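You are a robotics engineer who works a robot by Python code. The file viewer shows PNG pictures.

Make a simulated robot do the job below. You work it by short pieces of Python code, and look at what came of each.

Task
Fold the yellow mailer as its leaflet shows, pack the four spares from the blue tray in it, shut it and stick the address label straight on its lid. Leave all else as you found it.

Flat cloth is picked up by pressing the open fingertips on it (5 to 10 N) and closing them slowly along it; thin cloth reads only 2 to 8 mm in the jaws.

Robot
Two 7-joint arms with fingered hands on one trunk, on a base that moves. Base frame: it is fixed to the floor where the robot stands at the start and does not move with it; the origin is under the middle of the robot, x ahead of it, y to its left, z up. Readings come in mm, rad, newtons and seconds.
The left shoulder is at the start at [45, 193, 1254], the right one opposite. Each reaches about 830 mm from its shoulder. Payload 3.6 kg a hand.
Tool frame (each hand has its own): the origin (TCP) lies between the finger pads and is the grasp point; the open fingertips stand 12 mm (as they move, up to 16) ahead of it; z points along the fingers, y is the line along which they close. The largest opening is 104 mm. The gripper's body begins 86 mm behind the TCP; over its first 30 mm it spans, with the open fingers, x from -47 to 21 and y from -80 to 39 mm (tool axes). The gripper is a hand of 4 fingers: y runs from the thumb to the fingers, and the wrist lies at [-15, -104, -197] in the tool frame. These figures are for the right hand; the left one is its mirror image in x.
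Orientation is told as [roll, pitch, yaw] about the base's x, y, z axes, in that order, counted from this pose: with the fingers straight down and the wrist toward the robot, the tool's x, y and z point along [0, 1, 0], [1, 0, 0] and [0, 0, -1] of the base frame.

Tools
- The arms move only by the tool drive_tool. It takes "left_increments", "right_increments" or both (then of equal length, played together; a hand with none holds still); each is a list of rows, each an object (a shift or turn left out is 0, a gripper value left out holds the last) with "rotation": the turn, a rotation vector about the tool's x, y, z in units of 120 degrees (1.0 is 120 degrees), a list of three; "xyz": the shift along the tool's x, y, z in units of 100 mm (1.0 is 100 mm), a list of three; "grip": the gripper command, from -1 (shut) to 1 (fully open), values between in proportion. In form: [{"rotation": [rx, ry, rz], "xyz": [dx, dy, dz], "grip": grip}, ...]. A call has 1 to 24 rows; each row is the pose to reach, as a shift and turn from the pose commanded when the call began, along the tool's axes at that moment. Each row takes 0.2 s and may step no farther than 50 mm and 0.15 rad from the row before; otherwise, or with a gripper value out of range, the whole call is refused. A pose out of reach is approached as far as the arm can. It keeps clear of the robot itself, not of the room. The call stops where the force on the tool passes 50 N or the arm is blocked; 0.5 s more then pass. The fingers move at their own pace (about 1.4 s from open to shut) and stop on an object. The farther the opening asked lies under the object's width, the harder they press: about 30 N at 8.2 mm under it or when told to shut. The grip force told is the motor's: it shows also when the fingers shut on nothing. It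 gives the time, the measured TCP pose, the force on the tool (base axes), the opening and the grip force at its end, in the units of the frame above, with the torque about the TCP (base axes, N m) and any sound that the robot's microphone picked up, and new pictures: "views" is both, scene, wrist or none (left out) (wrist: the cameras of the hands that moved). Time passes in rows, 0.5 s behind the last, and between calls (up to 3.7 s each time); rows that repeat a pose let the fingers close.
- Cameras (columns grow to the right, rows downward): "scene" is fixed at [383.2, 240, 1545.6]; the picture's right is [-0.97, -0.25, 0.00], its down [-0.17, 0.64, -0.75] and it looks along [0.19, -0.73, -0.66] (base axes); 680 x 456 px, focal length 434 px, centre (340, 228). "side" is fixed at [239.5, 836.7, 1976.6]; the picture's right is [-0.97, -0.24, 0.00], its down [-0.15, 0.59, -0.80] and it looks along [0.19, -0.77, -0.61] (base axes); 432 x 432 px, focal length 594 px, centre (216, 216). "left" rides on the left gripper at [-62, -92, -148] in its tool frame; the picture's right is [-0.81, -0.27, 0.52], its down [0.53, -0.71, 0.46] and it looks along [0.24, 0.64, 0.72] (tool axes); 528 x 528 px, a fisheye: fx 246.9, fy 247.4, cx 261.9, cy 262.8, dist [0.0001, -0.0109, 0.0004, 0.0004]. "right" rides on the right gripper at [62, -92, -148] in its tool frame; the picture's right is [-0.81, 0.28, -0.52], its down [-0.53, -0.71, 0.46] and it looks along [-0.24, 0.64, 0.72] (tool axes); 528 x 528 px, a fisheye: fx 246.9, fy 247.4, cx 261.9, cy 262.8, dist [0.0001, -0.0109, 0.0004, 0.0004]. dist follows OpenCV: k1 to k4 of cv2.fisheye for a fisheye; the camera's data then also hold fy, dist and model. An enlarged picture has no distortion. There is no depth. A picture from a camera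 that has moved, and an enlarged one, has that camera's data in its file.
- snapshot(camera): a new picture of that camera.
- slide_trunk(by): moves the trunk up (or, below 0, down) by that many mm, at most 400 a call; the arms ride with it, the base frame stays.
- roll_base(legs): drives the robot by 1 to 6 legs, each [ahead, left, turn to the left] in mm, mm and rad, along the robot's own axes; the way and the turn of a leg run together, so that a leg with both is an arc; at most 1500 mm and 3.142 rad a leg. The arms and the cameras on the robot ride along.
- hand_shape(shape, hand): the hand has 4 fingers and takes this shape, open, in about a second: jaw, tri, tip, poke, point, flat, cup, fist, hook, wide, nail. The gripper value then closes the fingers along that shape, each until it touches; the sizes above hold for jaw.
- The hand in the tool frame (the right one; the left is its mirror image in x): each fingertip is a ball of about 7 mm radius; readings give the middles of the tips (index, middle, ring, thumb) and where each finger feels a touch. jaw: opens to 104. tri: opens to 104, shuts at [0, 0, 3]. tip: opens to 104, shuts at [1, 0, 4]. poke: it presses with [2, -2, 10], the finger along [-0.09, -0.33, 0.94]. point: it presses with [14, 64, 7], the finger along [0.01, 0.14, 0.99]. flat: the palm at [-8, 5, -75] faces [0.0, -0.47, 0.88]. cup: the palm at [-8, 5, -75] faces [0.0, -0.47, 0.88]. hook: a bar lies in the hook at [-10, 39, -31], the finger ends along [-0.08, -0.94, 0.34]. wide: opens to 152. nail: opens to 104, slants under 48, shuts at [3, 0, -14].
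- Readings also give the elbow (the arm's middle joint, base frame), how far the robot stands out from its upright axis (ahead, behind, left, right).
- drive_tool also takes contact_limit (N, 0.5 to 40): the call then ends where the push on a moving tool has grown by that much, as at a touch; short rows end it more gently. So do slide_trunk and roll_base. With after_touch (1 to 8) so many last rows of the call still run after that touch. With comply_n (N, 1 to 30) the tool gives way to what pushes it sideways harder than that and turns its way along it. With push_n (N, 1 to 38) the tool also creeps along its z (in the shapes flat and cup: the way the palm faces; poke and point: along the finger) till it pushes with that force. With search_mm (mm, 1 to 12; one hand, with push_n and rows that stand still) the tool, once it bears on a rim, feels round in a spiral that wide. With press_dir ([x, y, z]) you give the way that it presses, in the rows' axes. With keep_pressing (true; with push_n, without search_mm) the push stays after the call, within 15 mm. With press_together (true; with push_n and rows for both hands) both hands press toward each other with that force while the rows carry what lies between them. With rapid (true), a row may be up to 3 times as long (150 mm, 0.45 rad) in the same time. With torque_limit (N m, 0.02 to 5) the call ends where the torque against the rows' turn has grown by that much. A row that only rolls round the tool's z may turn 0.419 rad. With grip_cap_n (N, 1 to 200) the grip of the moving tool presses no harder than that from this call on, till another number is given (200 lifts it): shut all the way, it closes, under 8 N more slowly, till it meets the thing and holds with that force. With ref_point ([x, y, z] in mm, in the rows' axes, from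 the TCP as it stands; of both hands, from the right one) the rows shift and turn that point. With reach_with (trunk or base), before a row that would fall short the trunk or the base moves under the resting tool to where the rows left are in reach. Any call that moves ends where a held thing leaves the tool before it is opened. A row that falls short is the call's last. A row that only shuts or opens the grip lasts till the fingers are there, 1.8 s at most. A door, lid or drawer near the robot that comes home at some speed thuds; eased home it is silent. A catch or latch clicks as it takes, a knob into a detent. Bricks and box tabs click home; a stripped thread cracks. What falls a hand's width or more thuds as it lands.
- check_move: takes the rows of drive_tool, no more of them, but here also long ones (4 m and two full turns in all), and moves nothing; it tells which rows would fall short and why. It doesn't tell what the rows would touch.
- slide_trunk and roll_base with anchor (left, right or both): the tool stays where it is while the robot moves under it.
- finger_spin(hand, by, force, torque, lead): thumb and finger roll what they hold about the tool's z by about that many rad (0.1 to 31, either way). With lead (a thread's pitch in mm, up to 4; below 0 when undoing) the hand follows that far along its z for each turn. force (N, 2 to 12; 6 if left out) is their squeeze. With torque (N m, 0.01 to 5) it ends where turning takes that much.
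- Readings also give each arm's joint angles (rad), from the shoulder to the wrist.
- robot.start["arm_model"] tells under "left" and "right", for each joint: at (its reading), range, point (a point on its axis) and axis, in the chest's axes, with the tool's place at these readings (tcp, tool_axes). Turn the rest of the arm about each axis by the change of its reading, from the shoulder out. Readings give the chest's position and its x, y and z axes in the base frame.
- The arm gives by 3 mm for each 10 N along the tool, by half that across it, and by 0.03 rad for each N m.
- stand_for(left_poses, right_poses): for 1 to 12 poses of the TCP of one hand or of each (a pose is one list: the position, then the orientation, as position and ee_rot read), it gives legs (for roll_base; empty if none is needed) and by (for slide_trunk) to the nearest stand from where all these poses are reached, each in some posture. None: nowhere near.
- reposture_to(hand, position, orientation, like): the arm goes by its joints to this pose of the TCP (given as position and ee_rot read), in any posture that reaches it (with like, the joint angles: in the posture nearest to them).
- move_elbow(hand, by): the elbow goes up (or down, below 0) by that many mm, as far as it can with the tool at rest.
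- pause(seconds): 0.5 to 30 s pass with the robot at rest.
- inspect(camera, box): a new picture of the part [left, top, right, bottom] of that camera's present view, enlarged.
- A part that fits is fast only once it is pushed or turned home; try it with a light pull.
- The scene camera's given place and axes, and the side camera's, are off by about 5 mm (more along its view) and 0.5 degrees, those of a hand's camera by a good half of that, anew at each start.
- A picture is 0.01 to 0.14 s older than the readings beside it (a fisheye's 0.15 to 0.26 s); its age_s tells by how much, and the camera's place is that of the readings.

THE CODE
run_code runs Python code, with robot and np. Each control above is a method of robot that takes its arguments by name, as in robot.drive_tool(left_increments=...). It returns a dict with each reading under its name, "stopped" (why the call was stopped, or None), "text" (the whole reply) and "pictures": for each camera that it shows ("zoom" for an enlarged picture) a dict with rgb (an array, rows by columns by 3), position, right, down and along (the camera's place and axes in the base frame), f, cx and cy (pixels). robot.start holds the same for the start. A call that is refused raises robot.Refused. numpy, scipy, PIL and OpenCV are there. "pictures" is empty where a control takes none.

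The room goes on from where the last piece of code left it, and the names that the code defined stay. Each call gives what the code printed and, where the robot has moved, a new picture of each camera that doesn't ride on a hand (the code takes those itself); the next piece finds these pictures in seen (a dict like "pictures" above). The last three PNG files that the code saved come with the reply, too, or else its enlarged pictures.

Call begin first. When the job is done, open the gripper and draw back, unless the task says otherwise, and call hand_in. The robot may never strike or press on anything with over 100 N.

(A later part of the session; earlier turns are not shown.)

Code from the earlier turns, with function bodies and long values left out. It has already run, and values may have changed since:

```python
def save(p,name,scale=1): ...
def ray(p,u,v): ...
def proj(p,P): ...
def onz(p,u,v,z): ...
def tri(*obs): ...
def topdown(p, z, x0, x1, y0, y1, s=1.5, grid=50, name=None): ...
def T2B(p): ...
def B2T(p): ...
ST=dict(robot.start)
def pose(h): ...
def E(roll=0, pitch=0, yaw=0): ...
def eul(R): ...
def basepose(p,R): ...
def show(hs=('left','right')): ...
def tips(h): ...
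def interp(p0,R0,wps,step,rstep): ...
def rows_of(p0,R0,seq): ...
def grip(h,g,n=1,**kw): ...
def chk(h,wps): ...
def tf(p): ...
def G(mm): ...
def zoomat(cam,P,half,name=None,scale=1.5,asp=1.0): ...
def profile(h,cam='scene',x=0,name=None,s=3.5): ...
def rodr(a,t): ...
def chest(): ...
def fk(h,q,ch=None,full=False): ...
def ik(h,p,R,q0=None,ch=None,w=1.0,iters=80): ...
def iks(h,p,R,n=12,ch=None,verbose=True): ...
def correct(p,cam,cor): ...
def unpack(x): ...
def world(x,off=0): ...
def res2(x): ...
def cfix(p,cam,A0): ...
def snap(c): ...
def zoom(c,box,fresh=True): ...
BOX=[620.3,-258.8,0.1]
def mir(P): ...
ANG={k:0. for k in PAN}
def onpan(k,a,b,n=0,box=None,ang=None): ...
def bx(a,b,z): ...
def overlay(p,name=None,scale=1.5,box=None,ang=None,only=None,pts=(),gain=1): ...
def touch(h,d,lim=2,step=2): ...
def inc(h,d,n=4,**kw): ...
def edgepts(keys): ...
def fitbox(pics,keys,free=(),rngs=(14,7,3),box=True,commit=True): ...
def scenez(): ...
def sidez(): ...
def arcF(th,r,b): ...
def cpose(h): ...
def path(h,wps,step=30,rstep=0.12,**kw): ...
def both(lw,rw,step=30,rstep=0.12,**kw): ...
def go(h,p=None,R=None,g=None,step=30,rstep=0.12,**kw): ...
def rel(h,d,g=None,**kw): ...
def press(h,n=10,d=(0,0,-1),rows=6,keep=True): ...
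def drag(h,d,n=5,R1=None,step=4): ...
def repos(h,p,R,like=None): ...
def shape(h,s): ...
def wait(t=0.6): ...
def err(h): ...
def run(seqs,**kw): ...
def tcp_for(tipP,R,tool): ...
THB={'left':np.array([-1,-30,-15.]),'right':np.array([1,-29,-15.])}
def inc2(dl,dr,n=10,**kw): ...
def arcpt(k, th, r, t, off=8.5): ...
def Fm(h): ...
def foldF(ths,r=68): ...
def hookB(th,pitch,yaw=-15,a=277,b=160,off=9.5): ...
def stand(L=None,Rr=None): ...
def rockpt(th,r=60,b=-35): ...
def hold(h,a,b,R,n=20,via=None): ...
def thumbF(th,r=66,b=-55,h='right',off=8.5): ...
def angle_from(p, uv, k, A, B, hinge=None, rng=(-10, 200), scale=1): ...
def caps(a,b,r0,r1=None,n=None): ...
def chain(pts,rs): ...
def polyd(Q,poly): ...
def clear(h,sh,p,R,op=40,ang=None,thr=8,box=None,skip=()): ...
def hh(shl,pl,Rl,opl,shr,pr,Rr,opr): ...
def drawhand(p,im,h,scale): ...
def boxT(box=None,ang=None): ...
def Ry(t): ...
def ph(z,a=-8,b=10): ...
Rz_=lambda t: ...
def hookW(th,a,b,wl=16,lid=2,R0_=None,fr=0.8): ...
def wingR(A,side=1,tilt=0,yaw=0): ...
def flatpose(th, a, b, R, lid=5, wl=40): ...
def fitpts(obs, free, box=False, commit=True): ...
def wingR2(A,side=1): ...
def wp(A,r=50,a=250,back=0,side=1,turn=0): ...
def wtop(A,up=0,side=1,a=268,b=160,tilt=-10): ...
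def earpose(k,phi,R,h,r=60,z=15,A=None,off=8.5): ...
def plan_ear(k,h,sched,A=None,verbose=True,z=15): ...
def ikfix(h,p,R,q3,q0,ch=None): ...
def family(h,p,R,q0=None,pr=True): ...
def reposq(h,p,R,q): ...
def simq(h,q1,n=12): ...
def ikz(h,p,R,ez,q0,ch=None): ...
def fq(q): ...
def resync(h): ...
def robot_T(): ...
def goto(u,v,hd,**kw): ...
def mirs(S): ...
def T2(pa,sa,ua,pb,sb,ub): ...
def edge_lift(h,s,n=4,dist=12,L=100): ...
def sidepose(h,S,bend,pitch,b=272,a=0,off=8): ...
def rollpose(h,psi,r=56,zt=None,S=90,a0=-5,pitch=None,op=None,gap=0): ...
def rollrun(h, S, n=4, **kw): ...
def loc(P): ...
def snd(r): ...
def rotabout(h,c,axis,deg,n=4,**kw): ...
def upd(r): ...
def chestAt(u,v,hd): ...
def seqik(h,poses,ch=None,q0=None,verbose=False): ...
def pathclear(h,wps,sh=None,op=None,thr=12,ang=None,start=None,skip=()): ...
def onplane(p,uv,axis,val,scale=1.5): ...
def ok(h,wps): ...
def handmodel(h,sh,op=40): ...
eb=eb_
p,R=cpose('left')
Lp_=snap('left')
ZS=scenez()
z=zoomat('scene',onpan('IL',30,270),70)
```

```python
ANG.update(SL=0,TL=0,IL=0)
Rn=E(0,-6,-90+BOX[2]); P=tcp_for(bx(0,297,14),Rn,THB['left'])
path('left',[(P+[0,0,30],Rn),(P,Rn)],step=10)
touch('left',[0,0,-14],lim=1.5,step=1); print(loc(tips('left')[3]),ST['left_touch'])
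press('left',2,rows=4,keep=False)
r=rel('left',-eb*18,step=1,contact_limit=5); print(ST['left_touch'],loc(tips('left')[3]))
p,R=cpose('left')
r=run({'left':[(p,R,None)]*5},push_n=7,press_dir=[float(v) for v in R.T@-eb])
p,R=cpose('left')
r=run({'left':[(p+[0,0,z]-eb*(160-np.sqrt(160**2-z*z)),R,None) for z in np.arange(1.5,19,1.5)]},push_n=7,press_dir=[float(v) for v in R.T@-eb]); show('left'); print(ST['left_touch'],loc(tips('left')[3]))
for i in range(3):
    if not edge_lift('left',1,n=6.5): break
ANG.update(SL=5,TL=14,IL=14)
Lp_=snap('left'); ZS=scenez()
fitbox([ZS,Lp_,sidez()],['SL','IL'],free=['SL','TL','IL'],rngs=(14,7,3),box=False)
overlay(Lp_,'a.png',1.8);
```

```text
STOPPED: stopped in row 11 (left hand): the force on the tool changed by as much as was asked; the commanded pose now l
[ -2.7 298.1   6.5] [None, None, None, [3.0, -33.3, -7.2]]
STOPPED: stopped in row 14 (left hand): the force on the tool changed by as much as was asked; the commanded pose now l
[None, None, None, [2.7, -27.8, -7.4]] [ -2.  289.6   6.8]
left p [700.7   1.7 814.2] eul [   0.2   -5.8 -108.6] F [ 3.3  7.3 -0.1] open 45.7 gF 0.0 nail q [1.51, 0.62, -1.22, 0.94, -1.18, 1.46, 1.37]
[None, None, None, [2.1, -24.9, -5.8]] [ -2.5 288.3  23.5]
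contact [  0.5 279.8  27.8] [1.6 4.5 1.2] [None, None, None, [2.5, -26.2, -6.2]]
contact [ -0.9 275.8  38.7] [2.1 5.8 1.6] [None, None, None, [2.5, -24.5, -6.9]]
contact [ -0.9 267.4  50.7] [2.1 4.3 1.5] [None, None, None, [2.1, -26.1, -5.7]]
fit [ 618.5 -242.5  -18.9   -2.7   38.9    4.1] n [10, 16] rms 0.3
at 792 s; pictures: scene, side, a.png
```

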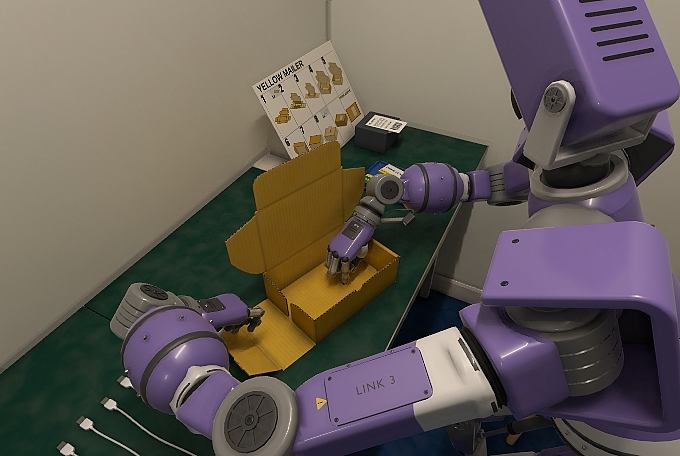

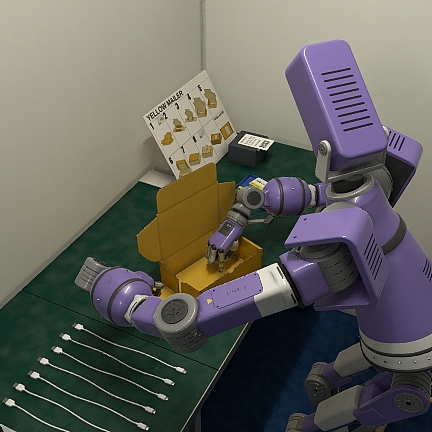

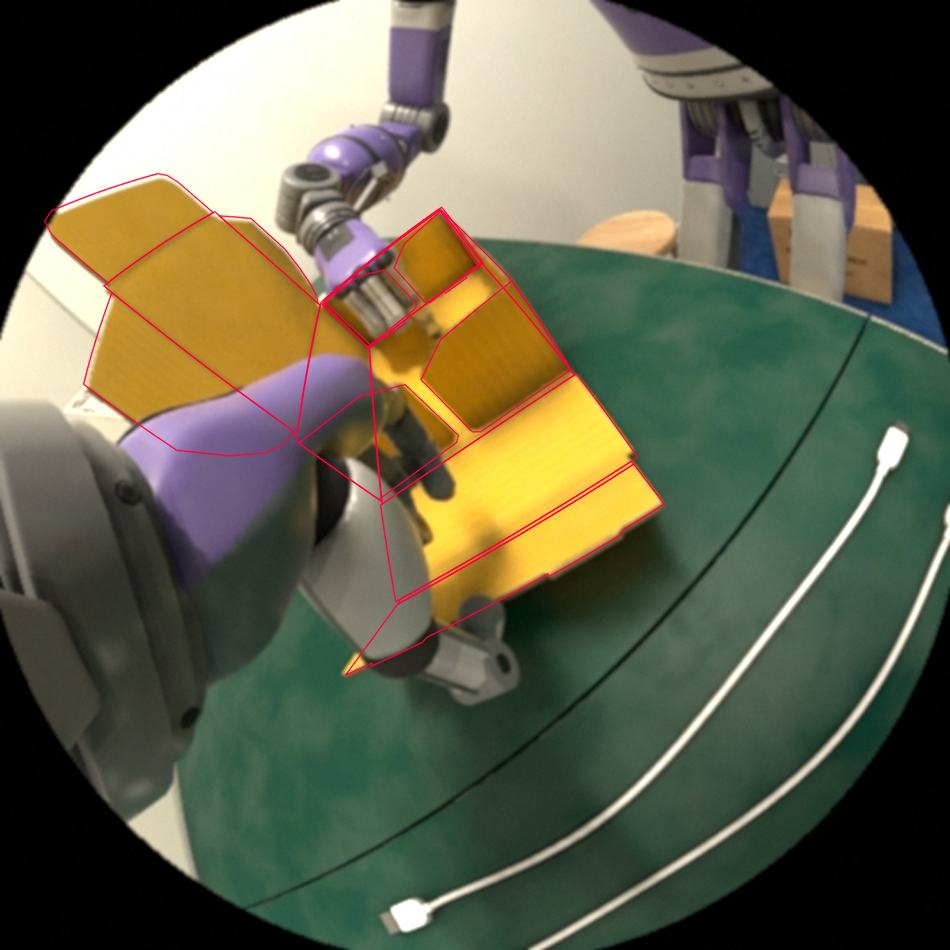

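```python
r=rel('left',-eb*20+[0,0,-2],step=2,contact_limit=9); show('left'); print(ST['left_touch'],loc(tips('left')[3]))
ANG.update(SL=4,TL=30,IL=25)
Lp_=snap('left'); ZS=scenez()
fitbox([ZS,Lp_,sidez()],['SL','IL'],free=['SL','TL'],rngs=(14,7,3),box=False)
overlay(Lp_,'a.png',1.8); zoomat('left',pose('left')[0],55,'b.png')
```

```text
STOPPED: stopped in row 5 (left hand): the force on the tool changed by as much as was asked; the commanded pose now li
left p [694.9 -17.8 847.1] eul [   0.2   -5.8 -108.7] F [ 0.3 -0.1 -0.1] open 45.4 gF 0.1 nail q [1.54, 0.67, -1.21, 1.1, -1.17, 1.46, 1.5]
None [ -1.9 267.3  56.8]
fit [ 618.5 -242.5  -18.9   -3.2   35.7] n [9, 14] rms 0.56
at 793 s; pictures: scene, side, a.png, b.png
```

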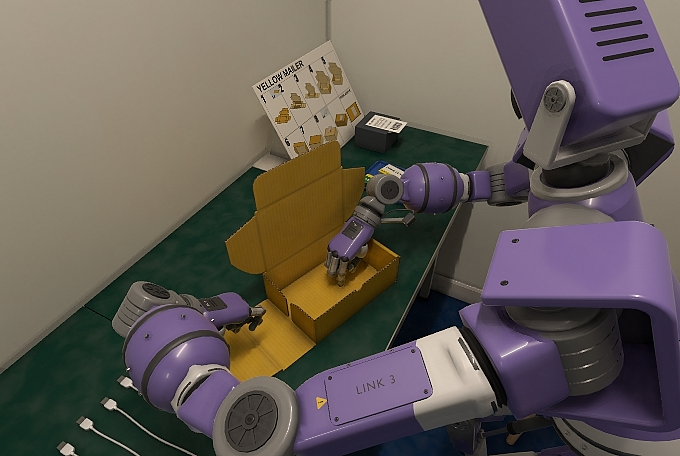

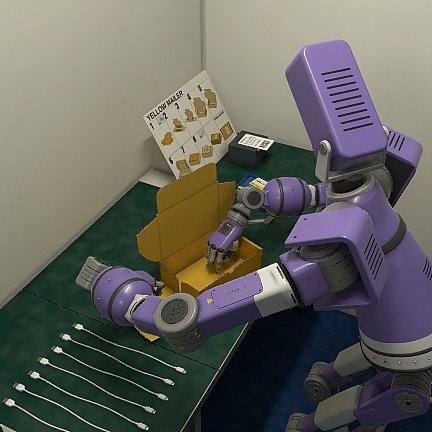

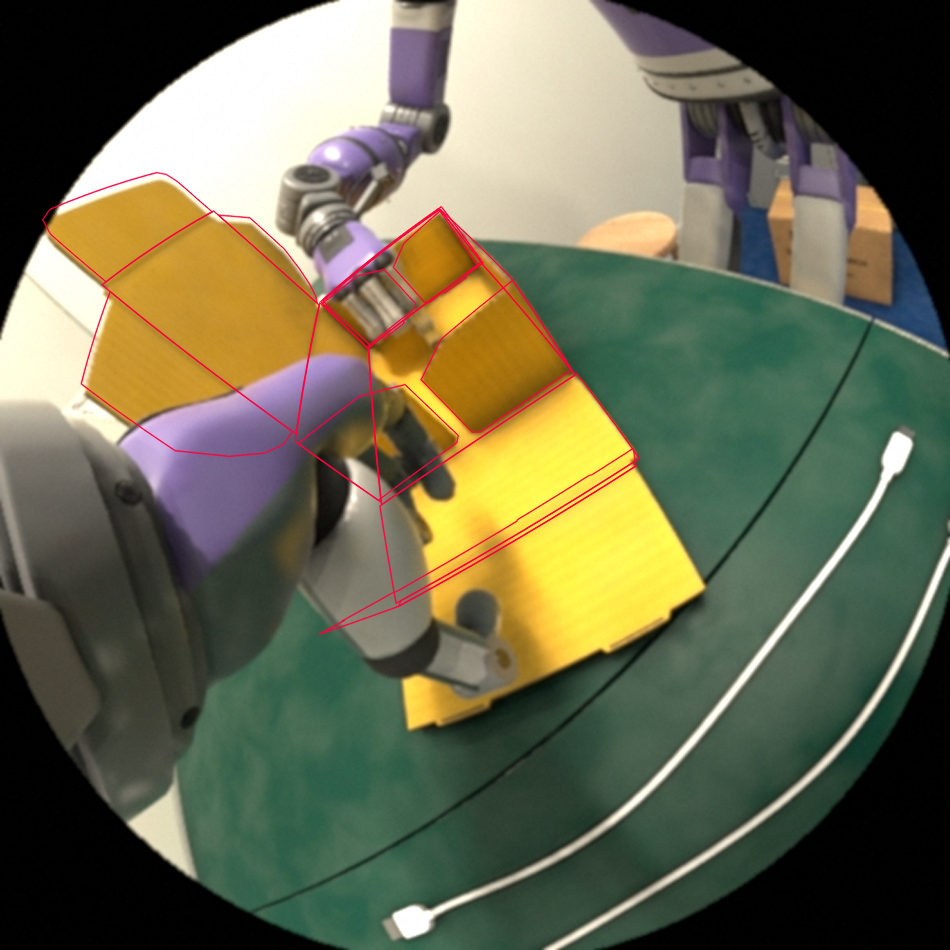

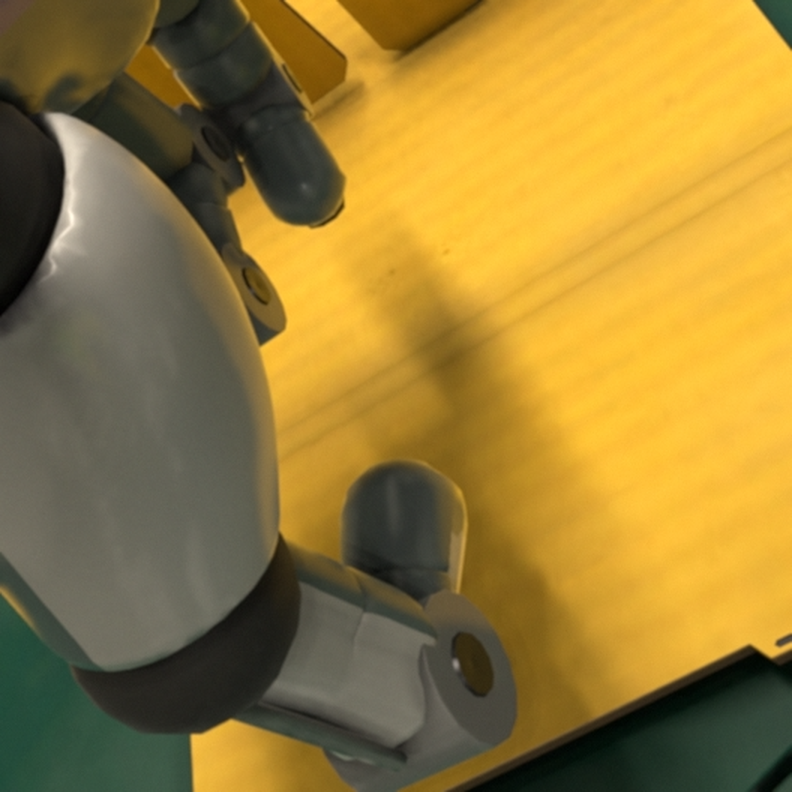

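```python
resync('left')
rel('left',eb*35,step=10)
ANG.update(SL=0,TL=2,IL=2)
Lp_=snap('left'); ZS=scenez()
fitbox([ZS,Lp_,sidez()],['SL','IL'],free=['IL'],rngs=(9,5,3),box=False)
print(loc(onpan('IL',0,284.3)))
z=zoomat('left',onpan('IL',-50,280),45); overlay(z,'a.png',1.5)
```

```text
fit [ 618.5 -242.5  -18.9    7.1] n [15, 20, 3] rms 0.92
[  0.  283.3  12.3]
at 795 s; pictures: scene, side, a.png
```

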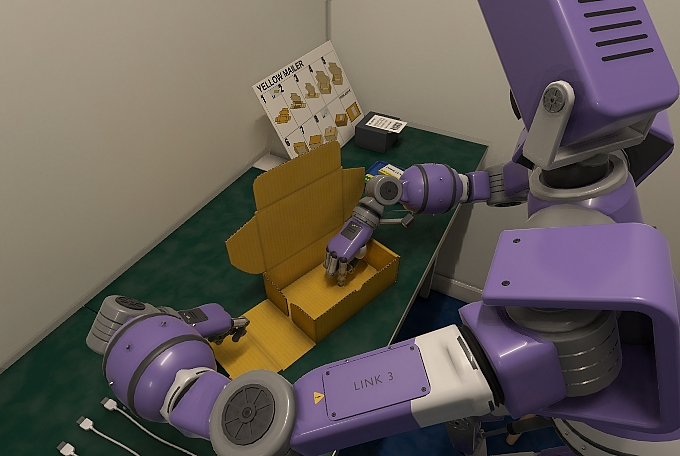

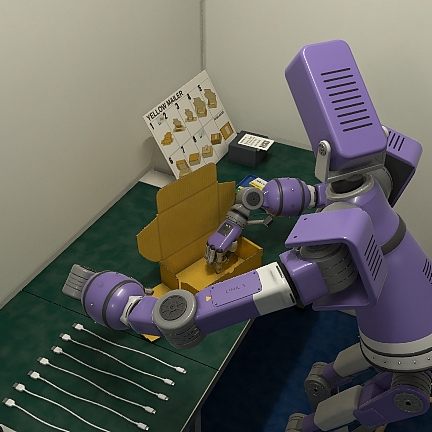

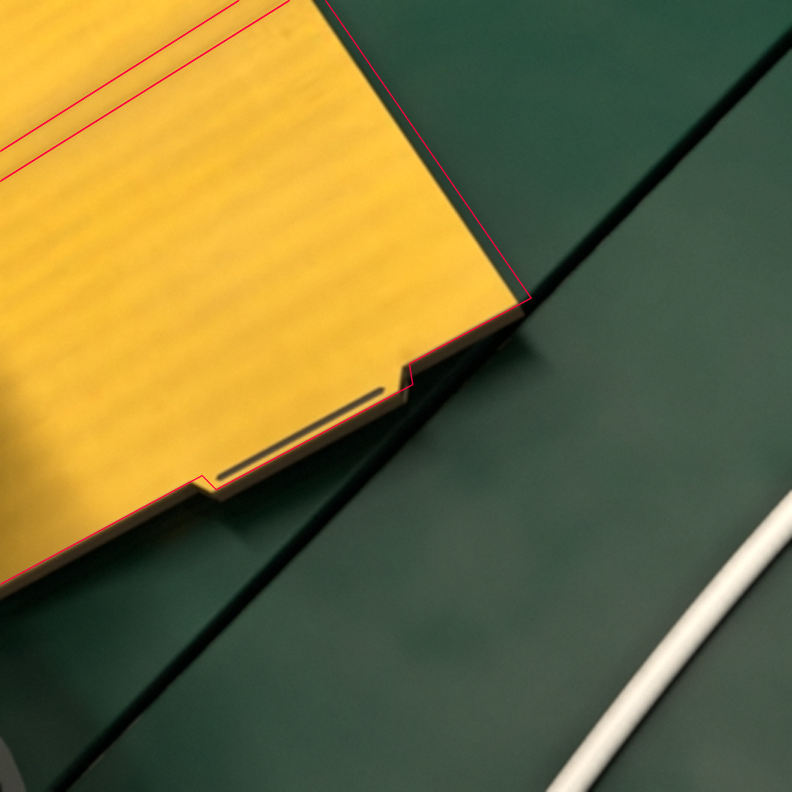

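```python
fitbox([ZS,Lp_,sidez(),snap('right')],['base','SL','IL','SR','F'],free=['IL'],rngs=(5,3))
print(loc(onpan('IL',0,284.3)))
ea_=boxT()['base'][0][:,0]; eb_=boxT()['base'][0][:,1]; eb=eb_; ea=ea_
Rn=E(0,-13,-90+BOX[2]); THB['left']=np.array(ST['left_fingertips'][3]); print(THB)
w=[(tcp_for(bx(0,298,30),Rn,THB['left']),Rn),(tcp_for(bx(0,298,13),Rn,THB['left']),Rn)]
if ok('left',w):
    path('left',w,step=10); err('left')
    touch('left',[0,0,-12],lim=2,step=1); show('left'); print(loc(tips('left')[3]),ST['left_touch'])
    rel('left',-eb*25+[0,0,0.5],step=2,contact_limit=7); show('left'); print(loc(tips('left')[3]),ST['left_touch'])
    z=zoomat('left',pose('left')[0],55,'a.png')
```

```text
fit [ 618.3 -242.6  -19.     6.9] n [23, 27, 11, 38] rms 0.81
[ -0.  283.4  12. ]
{'left': array([ -0.9, -31.2, -15.4]), 'right': array([  1.3, -31.6, -14.9])}
left meas-cmd [ 1.  -0.2  0.6]
STOPPED: stopped in row 8 (left hand): the force on the tool changed by as much as was asked; the commanded pose now li
left p [705.5   7.  801.5] eul [   0.   -13.2 -109.2] F [ 0.3 -0.1  0.9] open 46.2 gF 0.0 nail q [1.52, 0.5, -1.19, 0.6, -1.1, 1.6, 1.16]
[  0.4 298.3   6.9] None
left p [697.9 -17.2 801.5] eul [   0.   -13.2 -109.2] F [ 0.   0.  -1.1] open 46.8 gF 0.1 nail q [1.48, 0.54, -1.18, 0.76, -1.1, 1.53, 1.25]
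[  1.2 272.9   5.8] None
at 802 s; pictures: scene, side, a.png
```

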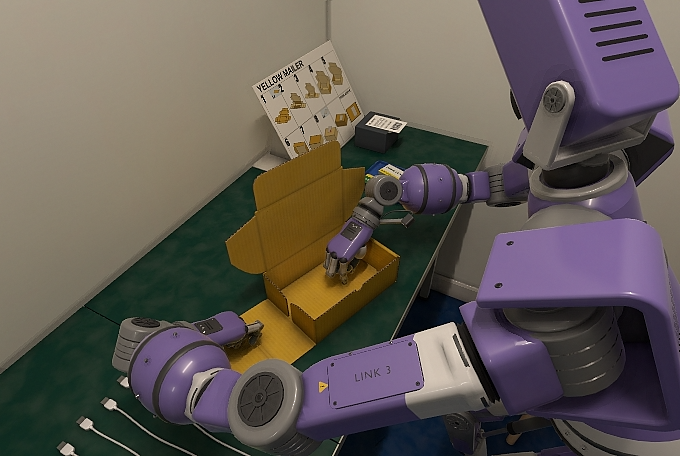

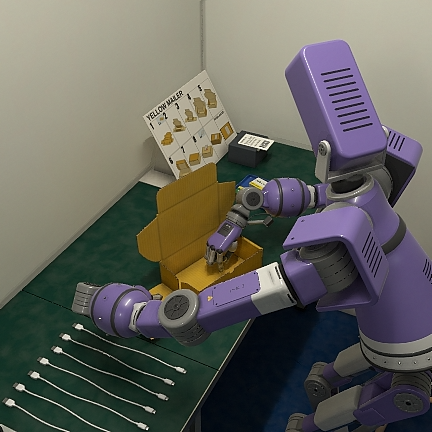

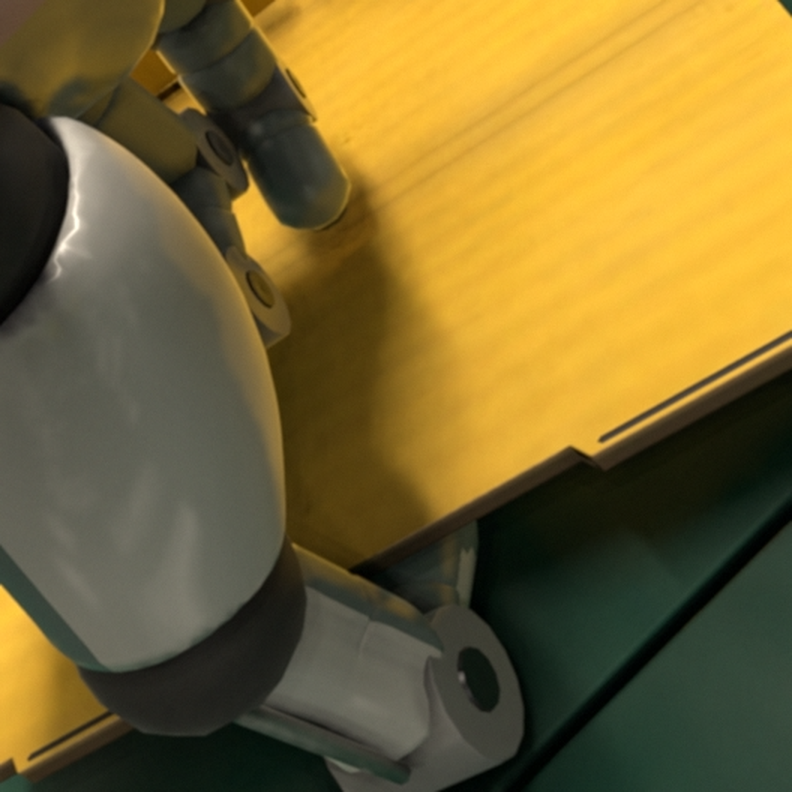

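```python
W=[sidepose('left',*x) for x in[(2,14,-14),(5,28,-15),(10,40,-15),(20,45,-14),(32,48,-12),(44,50,-10)]]
if ok('left',W):
    path('left',W,step=5); wait(0.8); show(); print(ST['left_touch'])
    ANG.update(SL=44,TL=25,IL=25)
    Lp_=snap('left'); ZS=scenez()
    overlay(Lp_,'a.png',1.8); overlay(ZS,'b.png');
W=[sidepose('left',*x,b=270) for x in[(56,40,-12),(68,40,-15),(80,40,-18),(90,42,-20),(92,48,-22)]]
for P,R in W: print(hh('nail',P,R,46,'poke',*pose('right'),0),clear('left','nail',P,R,46,thr=10,skip=('SL','TL','IL')))
print(ok('left',W))
```

```text
left p [665.4 -99.8 918.1] eul [   0.1  -10.  -108.9] F [-0.1  0.5  0.5] open 47.0 gF 0.0 nail q [1.58, 0.68, -1.18, 1.41, -1.13, 1.38, 1.81]
right p [ 607.3 -265.7  812. ] eul [  0.1 -14.6  75.2] F [-1.2  4.7 16.7] open 0.0 gF 0.1 poke q [0.73, 0.72, -0.59, 1.9, -1.81, 0.98, 2.37]
[None, None, None, [-1.0, -23.7, -14.8]]
103 {}
87 {}
72 {}
55 {}
47 {}
True
at 811 s; pictures: scene, side, a.png, b.png
```

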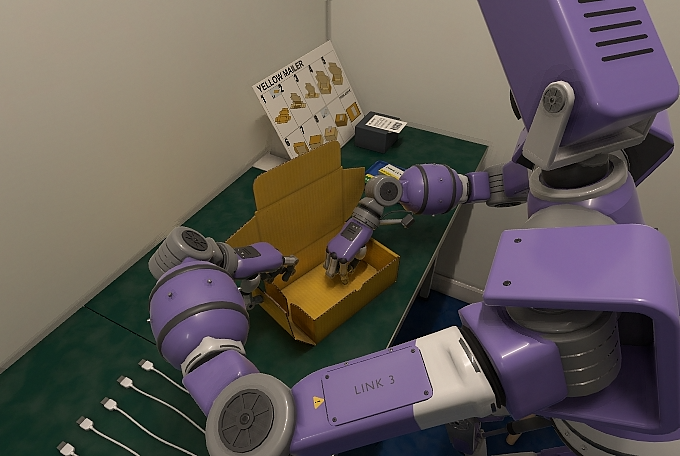

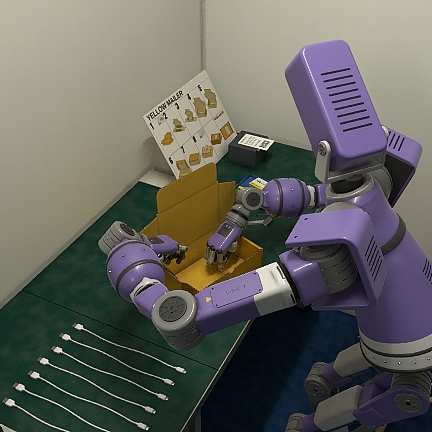

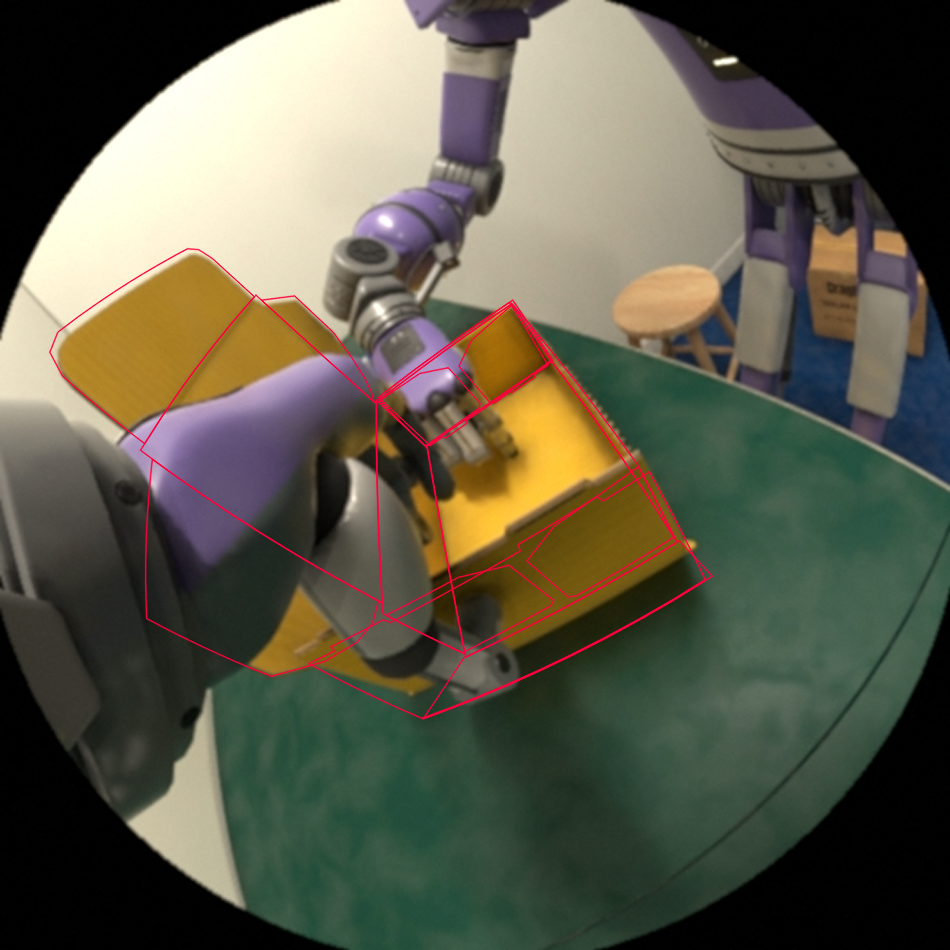

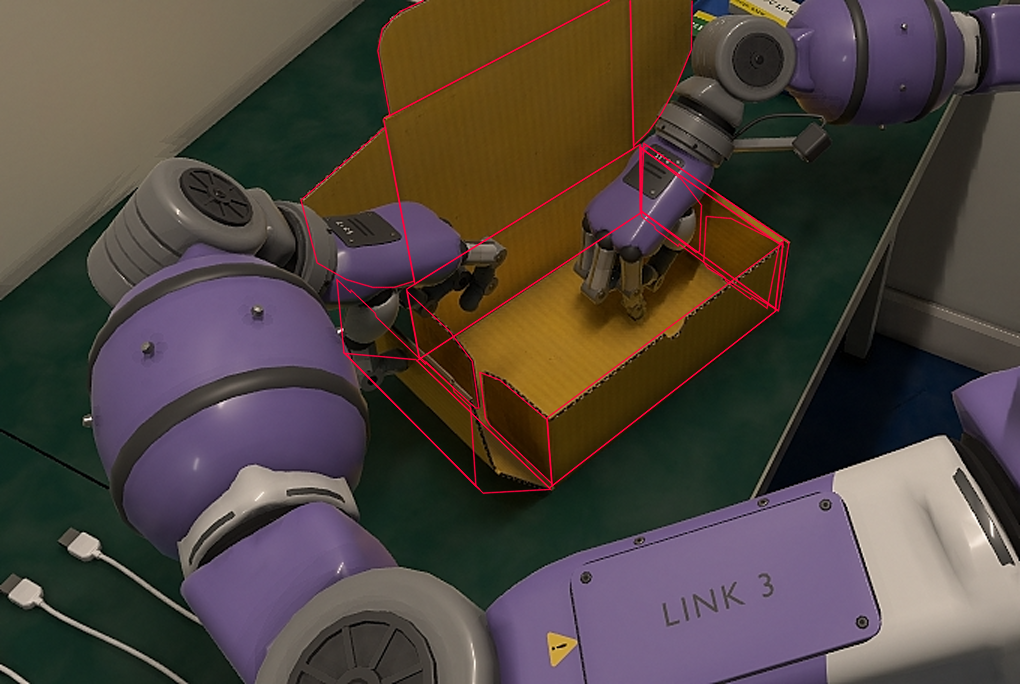

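```python
path('left',W,step=5); wait(1.5); show(); print(ST['left_touch'])
ANG.update(SL=90,TL=24,IL=24)
Lp_=snap('left'); ZS=scenez()
overlay(Lp_,'a.png',1.8); overlay(ZS,'b.png'); z=zoomat('right',bx(0,110,70),110,'c.png')
```

```text
left p [ 632.1 -205.6  930. ] eul [  -0.2  -21.8 -108.7] F [0.1 0.5 0.5] open 46.6 gF 0.0 nail q [1.5, 0.56, -1.15, 1.51, -1.07, 1.22, 1.91]
right p [ 607.2 -269.8  812.3] eul [ -0.1 -14.6  75.2] F [-1.2 -4.8 17.6] open 0.0 gF 0.2 poke q [0.73, 0.72, -0.59, 1.9, -1.8, 0.98, 2.37]
[None, None, None, [2.5, -25.6, -5.8]]
at 819 s; pictures: scene, side, a.png, b.png, c.png
```

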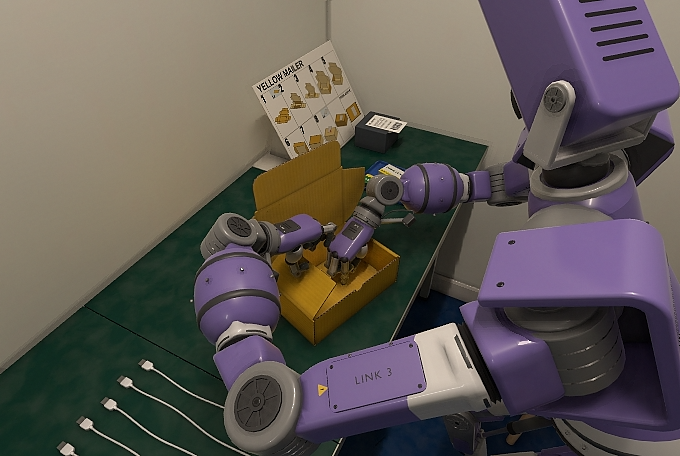

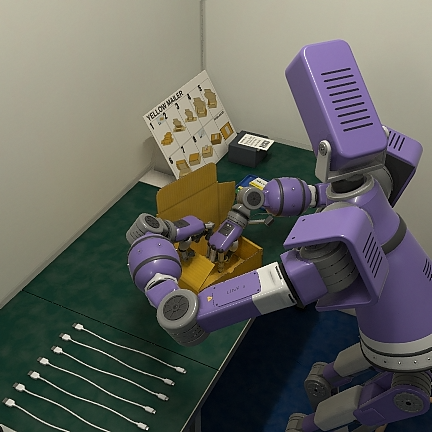

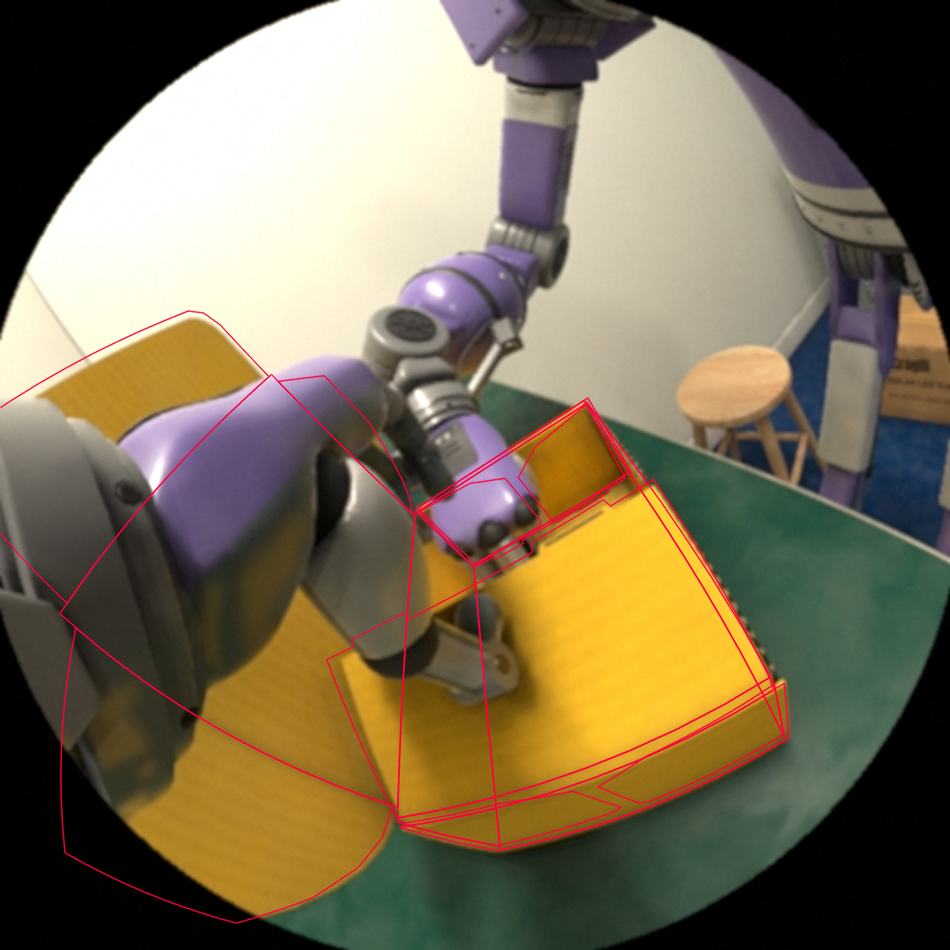

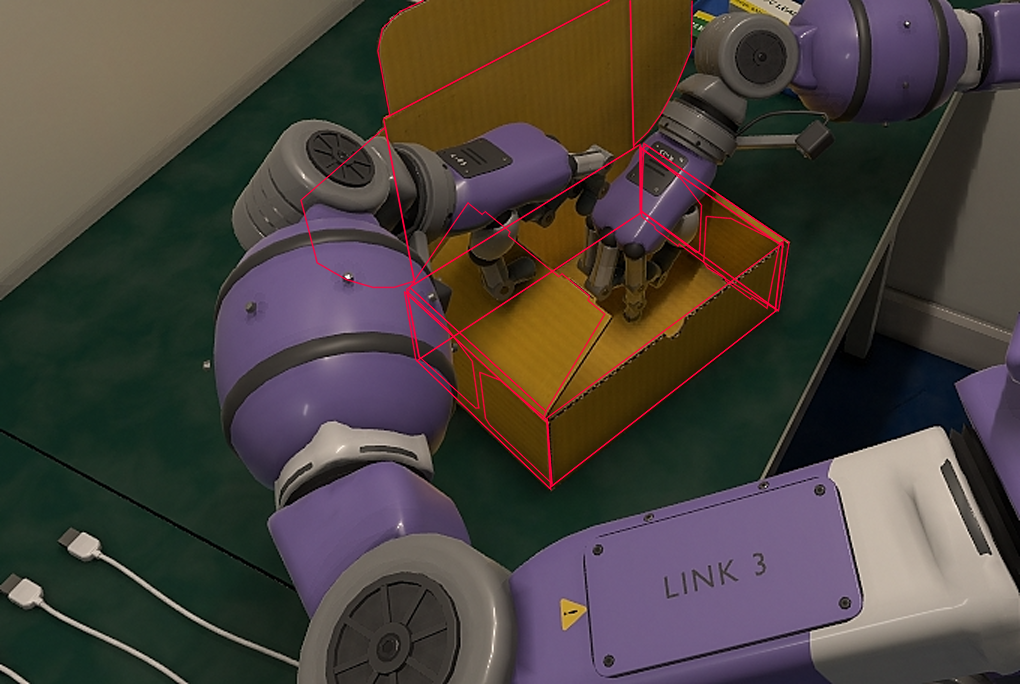

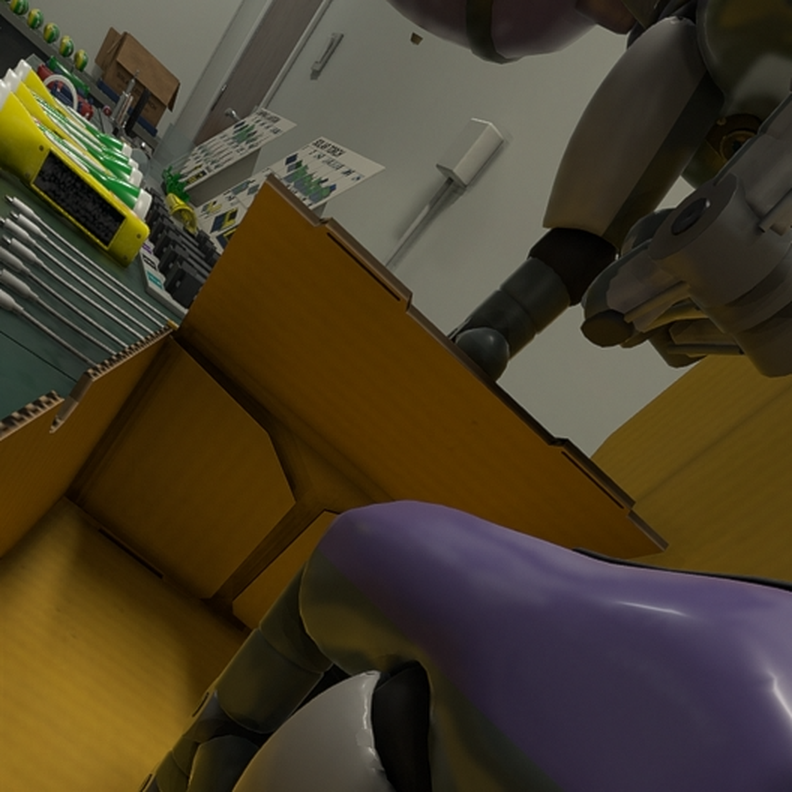

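```python
path('left',[sidepose('left',*x,b=270) for x in[(85,35,-20),(75,25,-18),(62,12,-18),(50,5,-18)]],step=8)
rel('left',eb*10+[0,0,45],step=15); shape('left','jaw')
ANG.update(SL=62,TL=6,IL=6)
Lp_=snap('left'); ZS=scenez()
fitbox([ZS,Lp_,sidez(),snap('right')],['base','SL','IL','SR','F','lid','tuck'],free=['SL','IL','B'],rngs=(9,5,3))
overlay(ZS,'a.png')
SCH2=[dict(psi=10,S=65,r=56,pitch=-25,op=85,gap=15),dict(psi=20,S=72,r=52,pitch=-25,op=85),dict(psi=40,S=88,r=46,pitch=-28,op=85),dict(psi=60,r=42,pitch=-28,op=70),dict(psi=80,r=42,zt=62),dict(psi=95,r=45,zt=58),dict(psi=110,r=48,zt=52),dict(psi=125,r=51,zt=44),dict(psi=140,r=54,zt=37),dict(psi=155,r=57,zt=29),dict(psi=168,r=59,zt=24),dict(psi=178,r=60,zt=22)]
for s_ in SCH2:
    P,R,g,A,op,pi=rollpose('left',**s_); q,e,mg,_=ik('left',P,R)
    print(s_['psi'],loc(P),round(op),round(pi),clear('left','jaw',P,R,op,ang=A,thr=4),'hh',hh('jaw',P,R,op,'poke',*pose('right'),0),round(e),round(mg,2))
```

```text
fit [ 612.2 -240.9  -18.7  210.9    6.    86.9] n [17, 37, 22, 25] rms 1.27
10 [ -5.  242.4 108.4] 85 -25 {} hh 192 0 0.45
20 [ -5.  201.6 116.5] 85 -25 {'itip-IL': 1, 'mid-IL': 1} hh 154 0 0.56
40 [ -5.  147.9 106.9] 85 -28 {'itip-IL': 1, 'mid-IL': 1} hh 101 0 0.68
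60 [ -5.  126.8  96.7] 70 -28 {'itip-IL': 1, 'mid-IL': 1} hh 84 0 0.73
80 [ -5.  107.3  83.4] 50 -37 {'itip-IL': 1, 'mid-IL': 1, 'ttip-eFL': 2, 'ttip-SL': 0} hh 73 0 0.69
95 [ -5.  103.7  75.8] 52 -28 {'itip-IL': 1, 'mid-IL': 1, 'ttip-eFL': 2, 'ttip-SL': 0} hh 64 0 0.77
110 [ -5.  101.9  66.2] 52 -21 {'itip-IL': 1, 'mid-IL': 1, 'ttip-eFL': 2, 'ttip-SL': 0} hh 59 0 0.83
125 [ -5. 102.  55.] 49 -16 {'itip-IL': 1, 'mid-IL': 1, 'ttip-eFL': 2, 'ttip-SL': 0} hh 57 0 0.85
140 [ -5.  104.2  44.4] 42 -10 {'index-IL': 4, 'itip-IL': 1, 'mid-IL': 1, 'ttip-eFL': 2, 'ttip-SL': 0} hh 57 0 0.87
155 [ -5.  108.6  33.9] 33 -6 {'index-IL': 2, 'itip-IL': 1, 'mid-IL': 1, 'ttip-eFL': 2, 'ttip-SL': 0} hh 60 0 0.88
168 [ -5.  113.9  27.1] 22 -2 {'index-IL': 1, 'itip-IL': 1, 'mid-IL': 1, 'ttip-eFL': 3, 'ttip-SL': 0} hh 63 0 0.88
178 [ -5.  118.6  24. ] 12 2 {'index-IL': 0, 'itip-IL': 0, 'mid-IL': 1, 'ttip-eFL': 3, 'ttip-SL': 0} hh 67 0 0.87
at 827 s; pictures: scene, side, a.png
```

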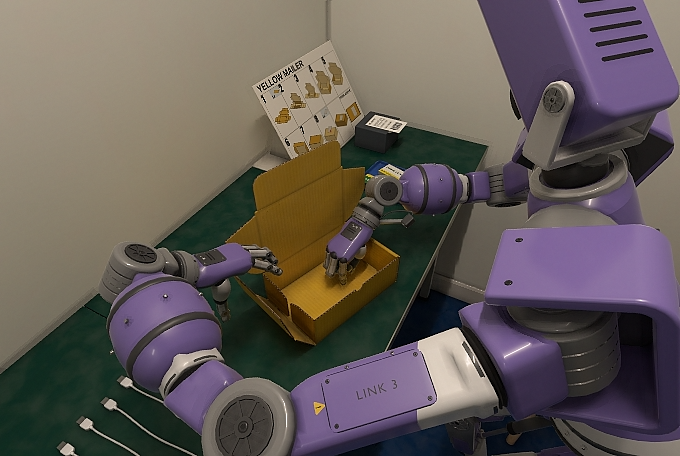

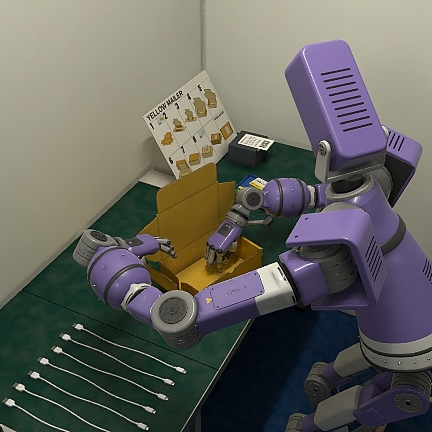

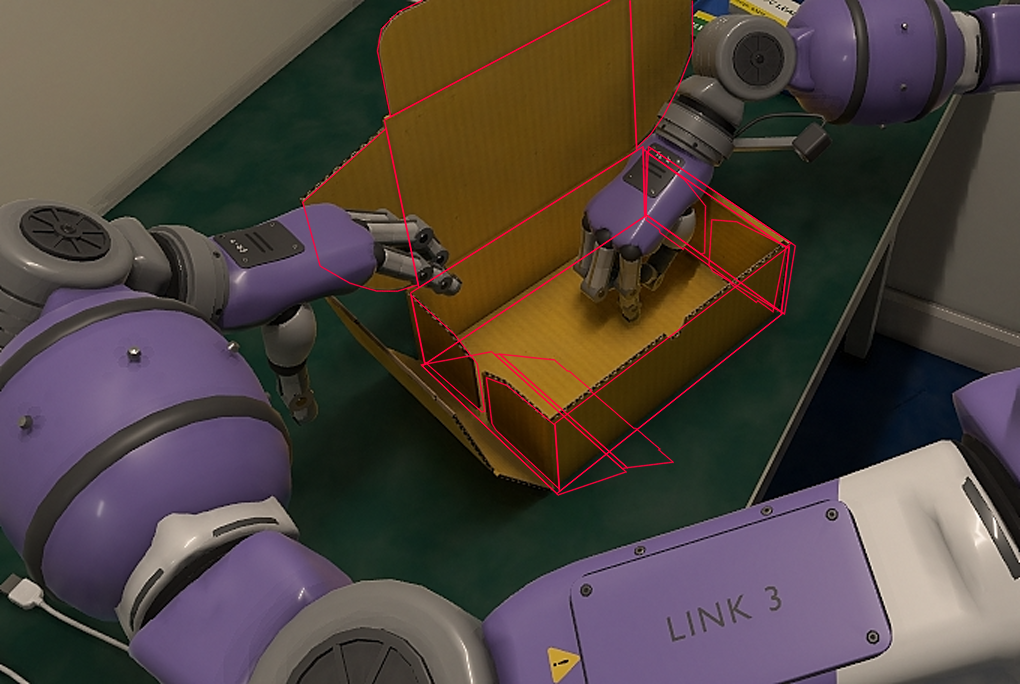

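```python
BOX[:]=[618.3,-242.6,-19.0]; ANG.update(SL=55,TL=9,IL=9,B=88.4)
fitpts([(ZS,(497,475),1.5,'SL',(-80.5,201.5)),(ZS,(326,297),1.5,'IL',(73.5,284.3))],['SL','IL'])
overlay(ZS,'a.png'); overlay(Lp_,'b.png',1.6)
print([loc(t) for t in tips('left')], loc(onpan('IL',0,287)))
```

```text
fit [ 618.3 -242.6  -19. ] {'SL': 52.7, 'IL': 14.2} max res 8.4
[array([ -5.5, 140.6, 165.6]), array([ 11.8, 138.7, 166.4]), array([ 26.8, 143.3, 167.9]), array([ -0.1, 249.3, 131.9])] [ -0.  192.8 144.8]
at 827 s; pictures: a.png, b.png
```

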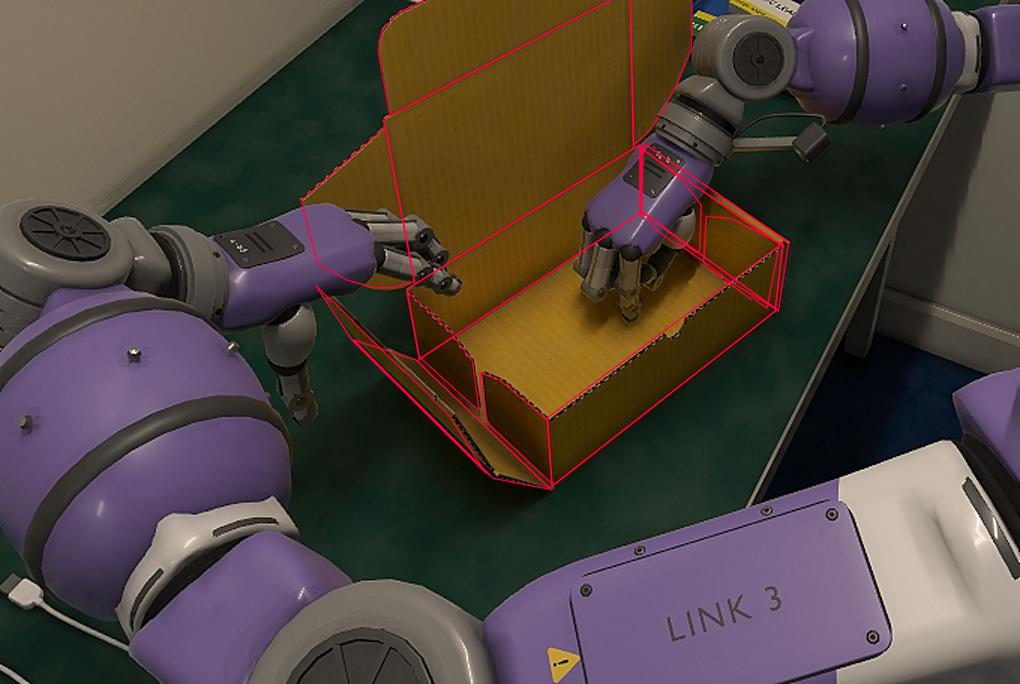

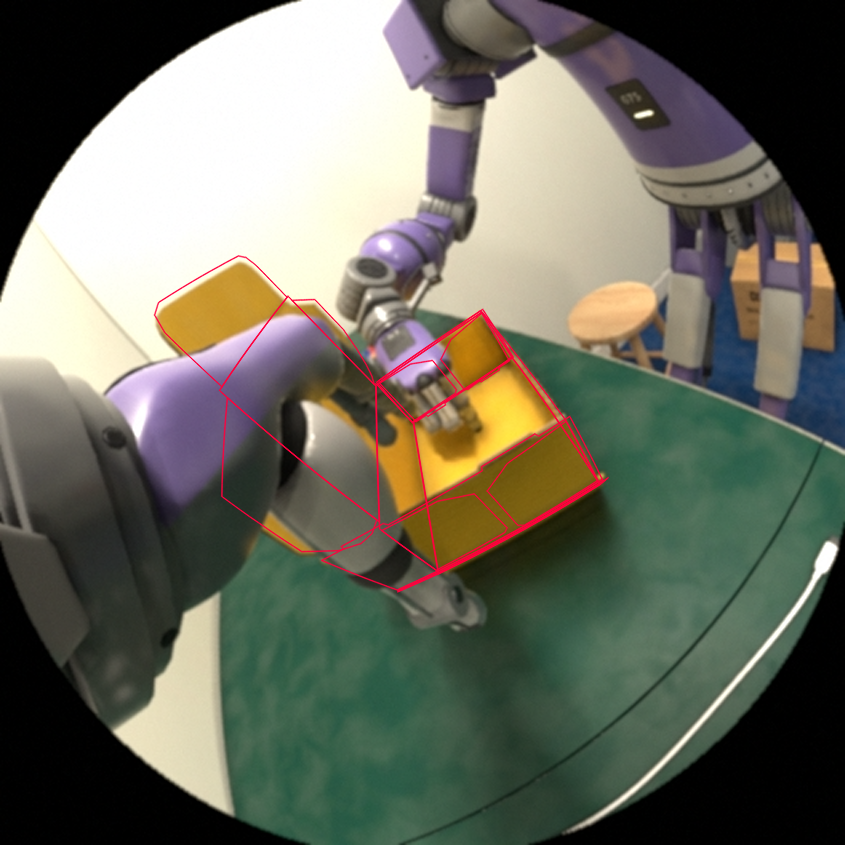

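```python
RP=[rollpose('left',**s_)[:3] for s_ in SCH2]
P0=rollpose('left',psi=20,S=53,r=58,pitch=-25,op=85,gap=16)
p0,R0=cpose('left')
w=[(p0+eb*10+[0,0,15],R0,G(85)),(P0[0]+[0,0,55],P0[1]),P0[:3]]
print(pathclear('left',w,op=85),loc(P0[0]))
RP1=rollpose('left',psi=28,S=70,r=53,pitch=-25,op=85)[:3]
w2=[RP1]+RP[2:6]
if ok('left',w+w2):
    path('left',w,step=15); err('left')
    path('left',w2,step=5,rstep=0.05); wait(0.8); show(); print(ST['left_touch'],ST['left_fingertips'])
    ANG.update(SL=90,TL=47,IL=47)
    overlay(snap('left'),'a.png',1.8); z=zoomat('left',bx(-76,118,78),25,'b.png'); z=zoomat('right',bx(0,110,70),110,'c.png')
```

```text
{} [ -5.  260.3  99.9]
left meas-cmd [-1.8  0.   0.2]
left p [ 647.4 -141.6  879.4] eul [   0.2  -28.5 -109. ] F [0.3 0.3 1.8] open 52.6 gF 0.1 jaw q [1.38, 0.6, -1.08, 1.27, -0.94, 1.35, 1.58]
right p [ 609.2 -266.2  811.6] eul [ -0.1 -14.8  75.2] F [ 2.5  5.5 17. ] open 0.0 gF 0.1 poke q [0.73, 0.72, -0.59, 1.9, -1.81, 0.98, 2.37]
[None, [9.9, 33.5, 11.5], None, None] [[-6.9, 32.7, 3.5], [11.0, 33.7, 3.7], [28.3, 32.7, -0.6], [-0.3, -34.3, 3.0]]
at 838 s; pictures: scene, side, a.png, b.png, c.png
```

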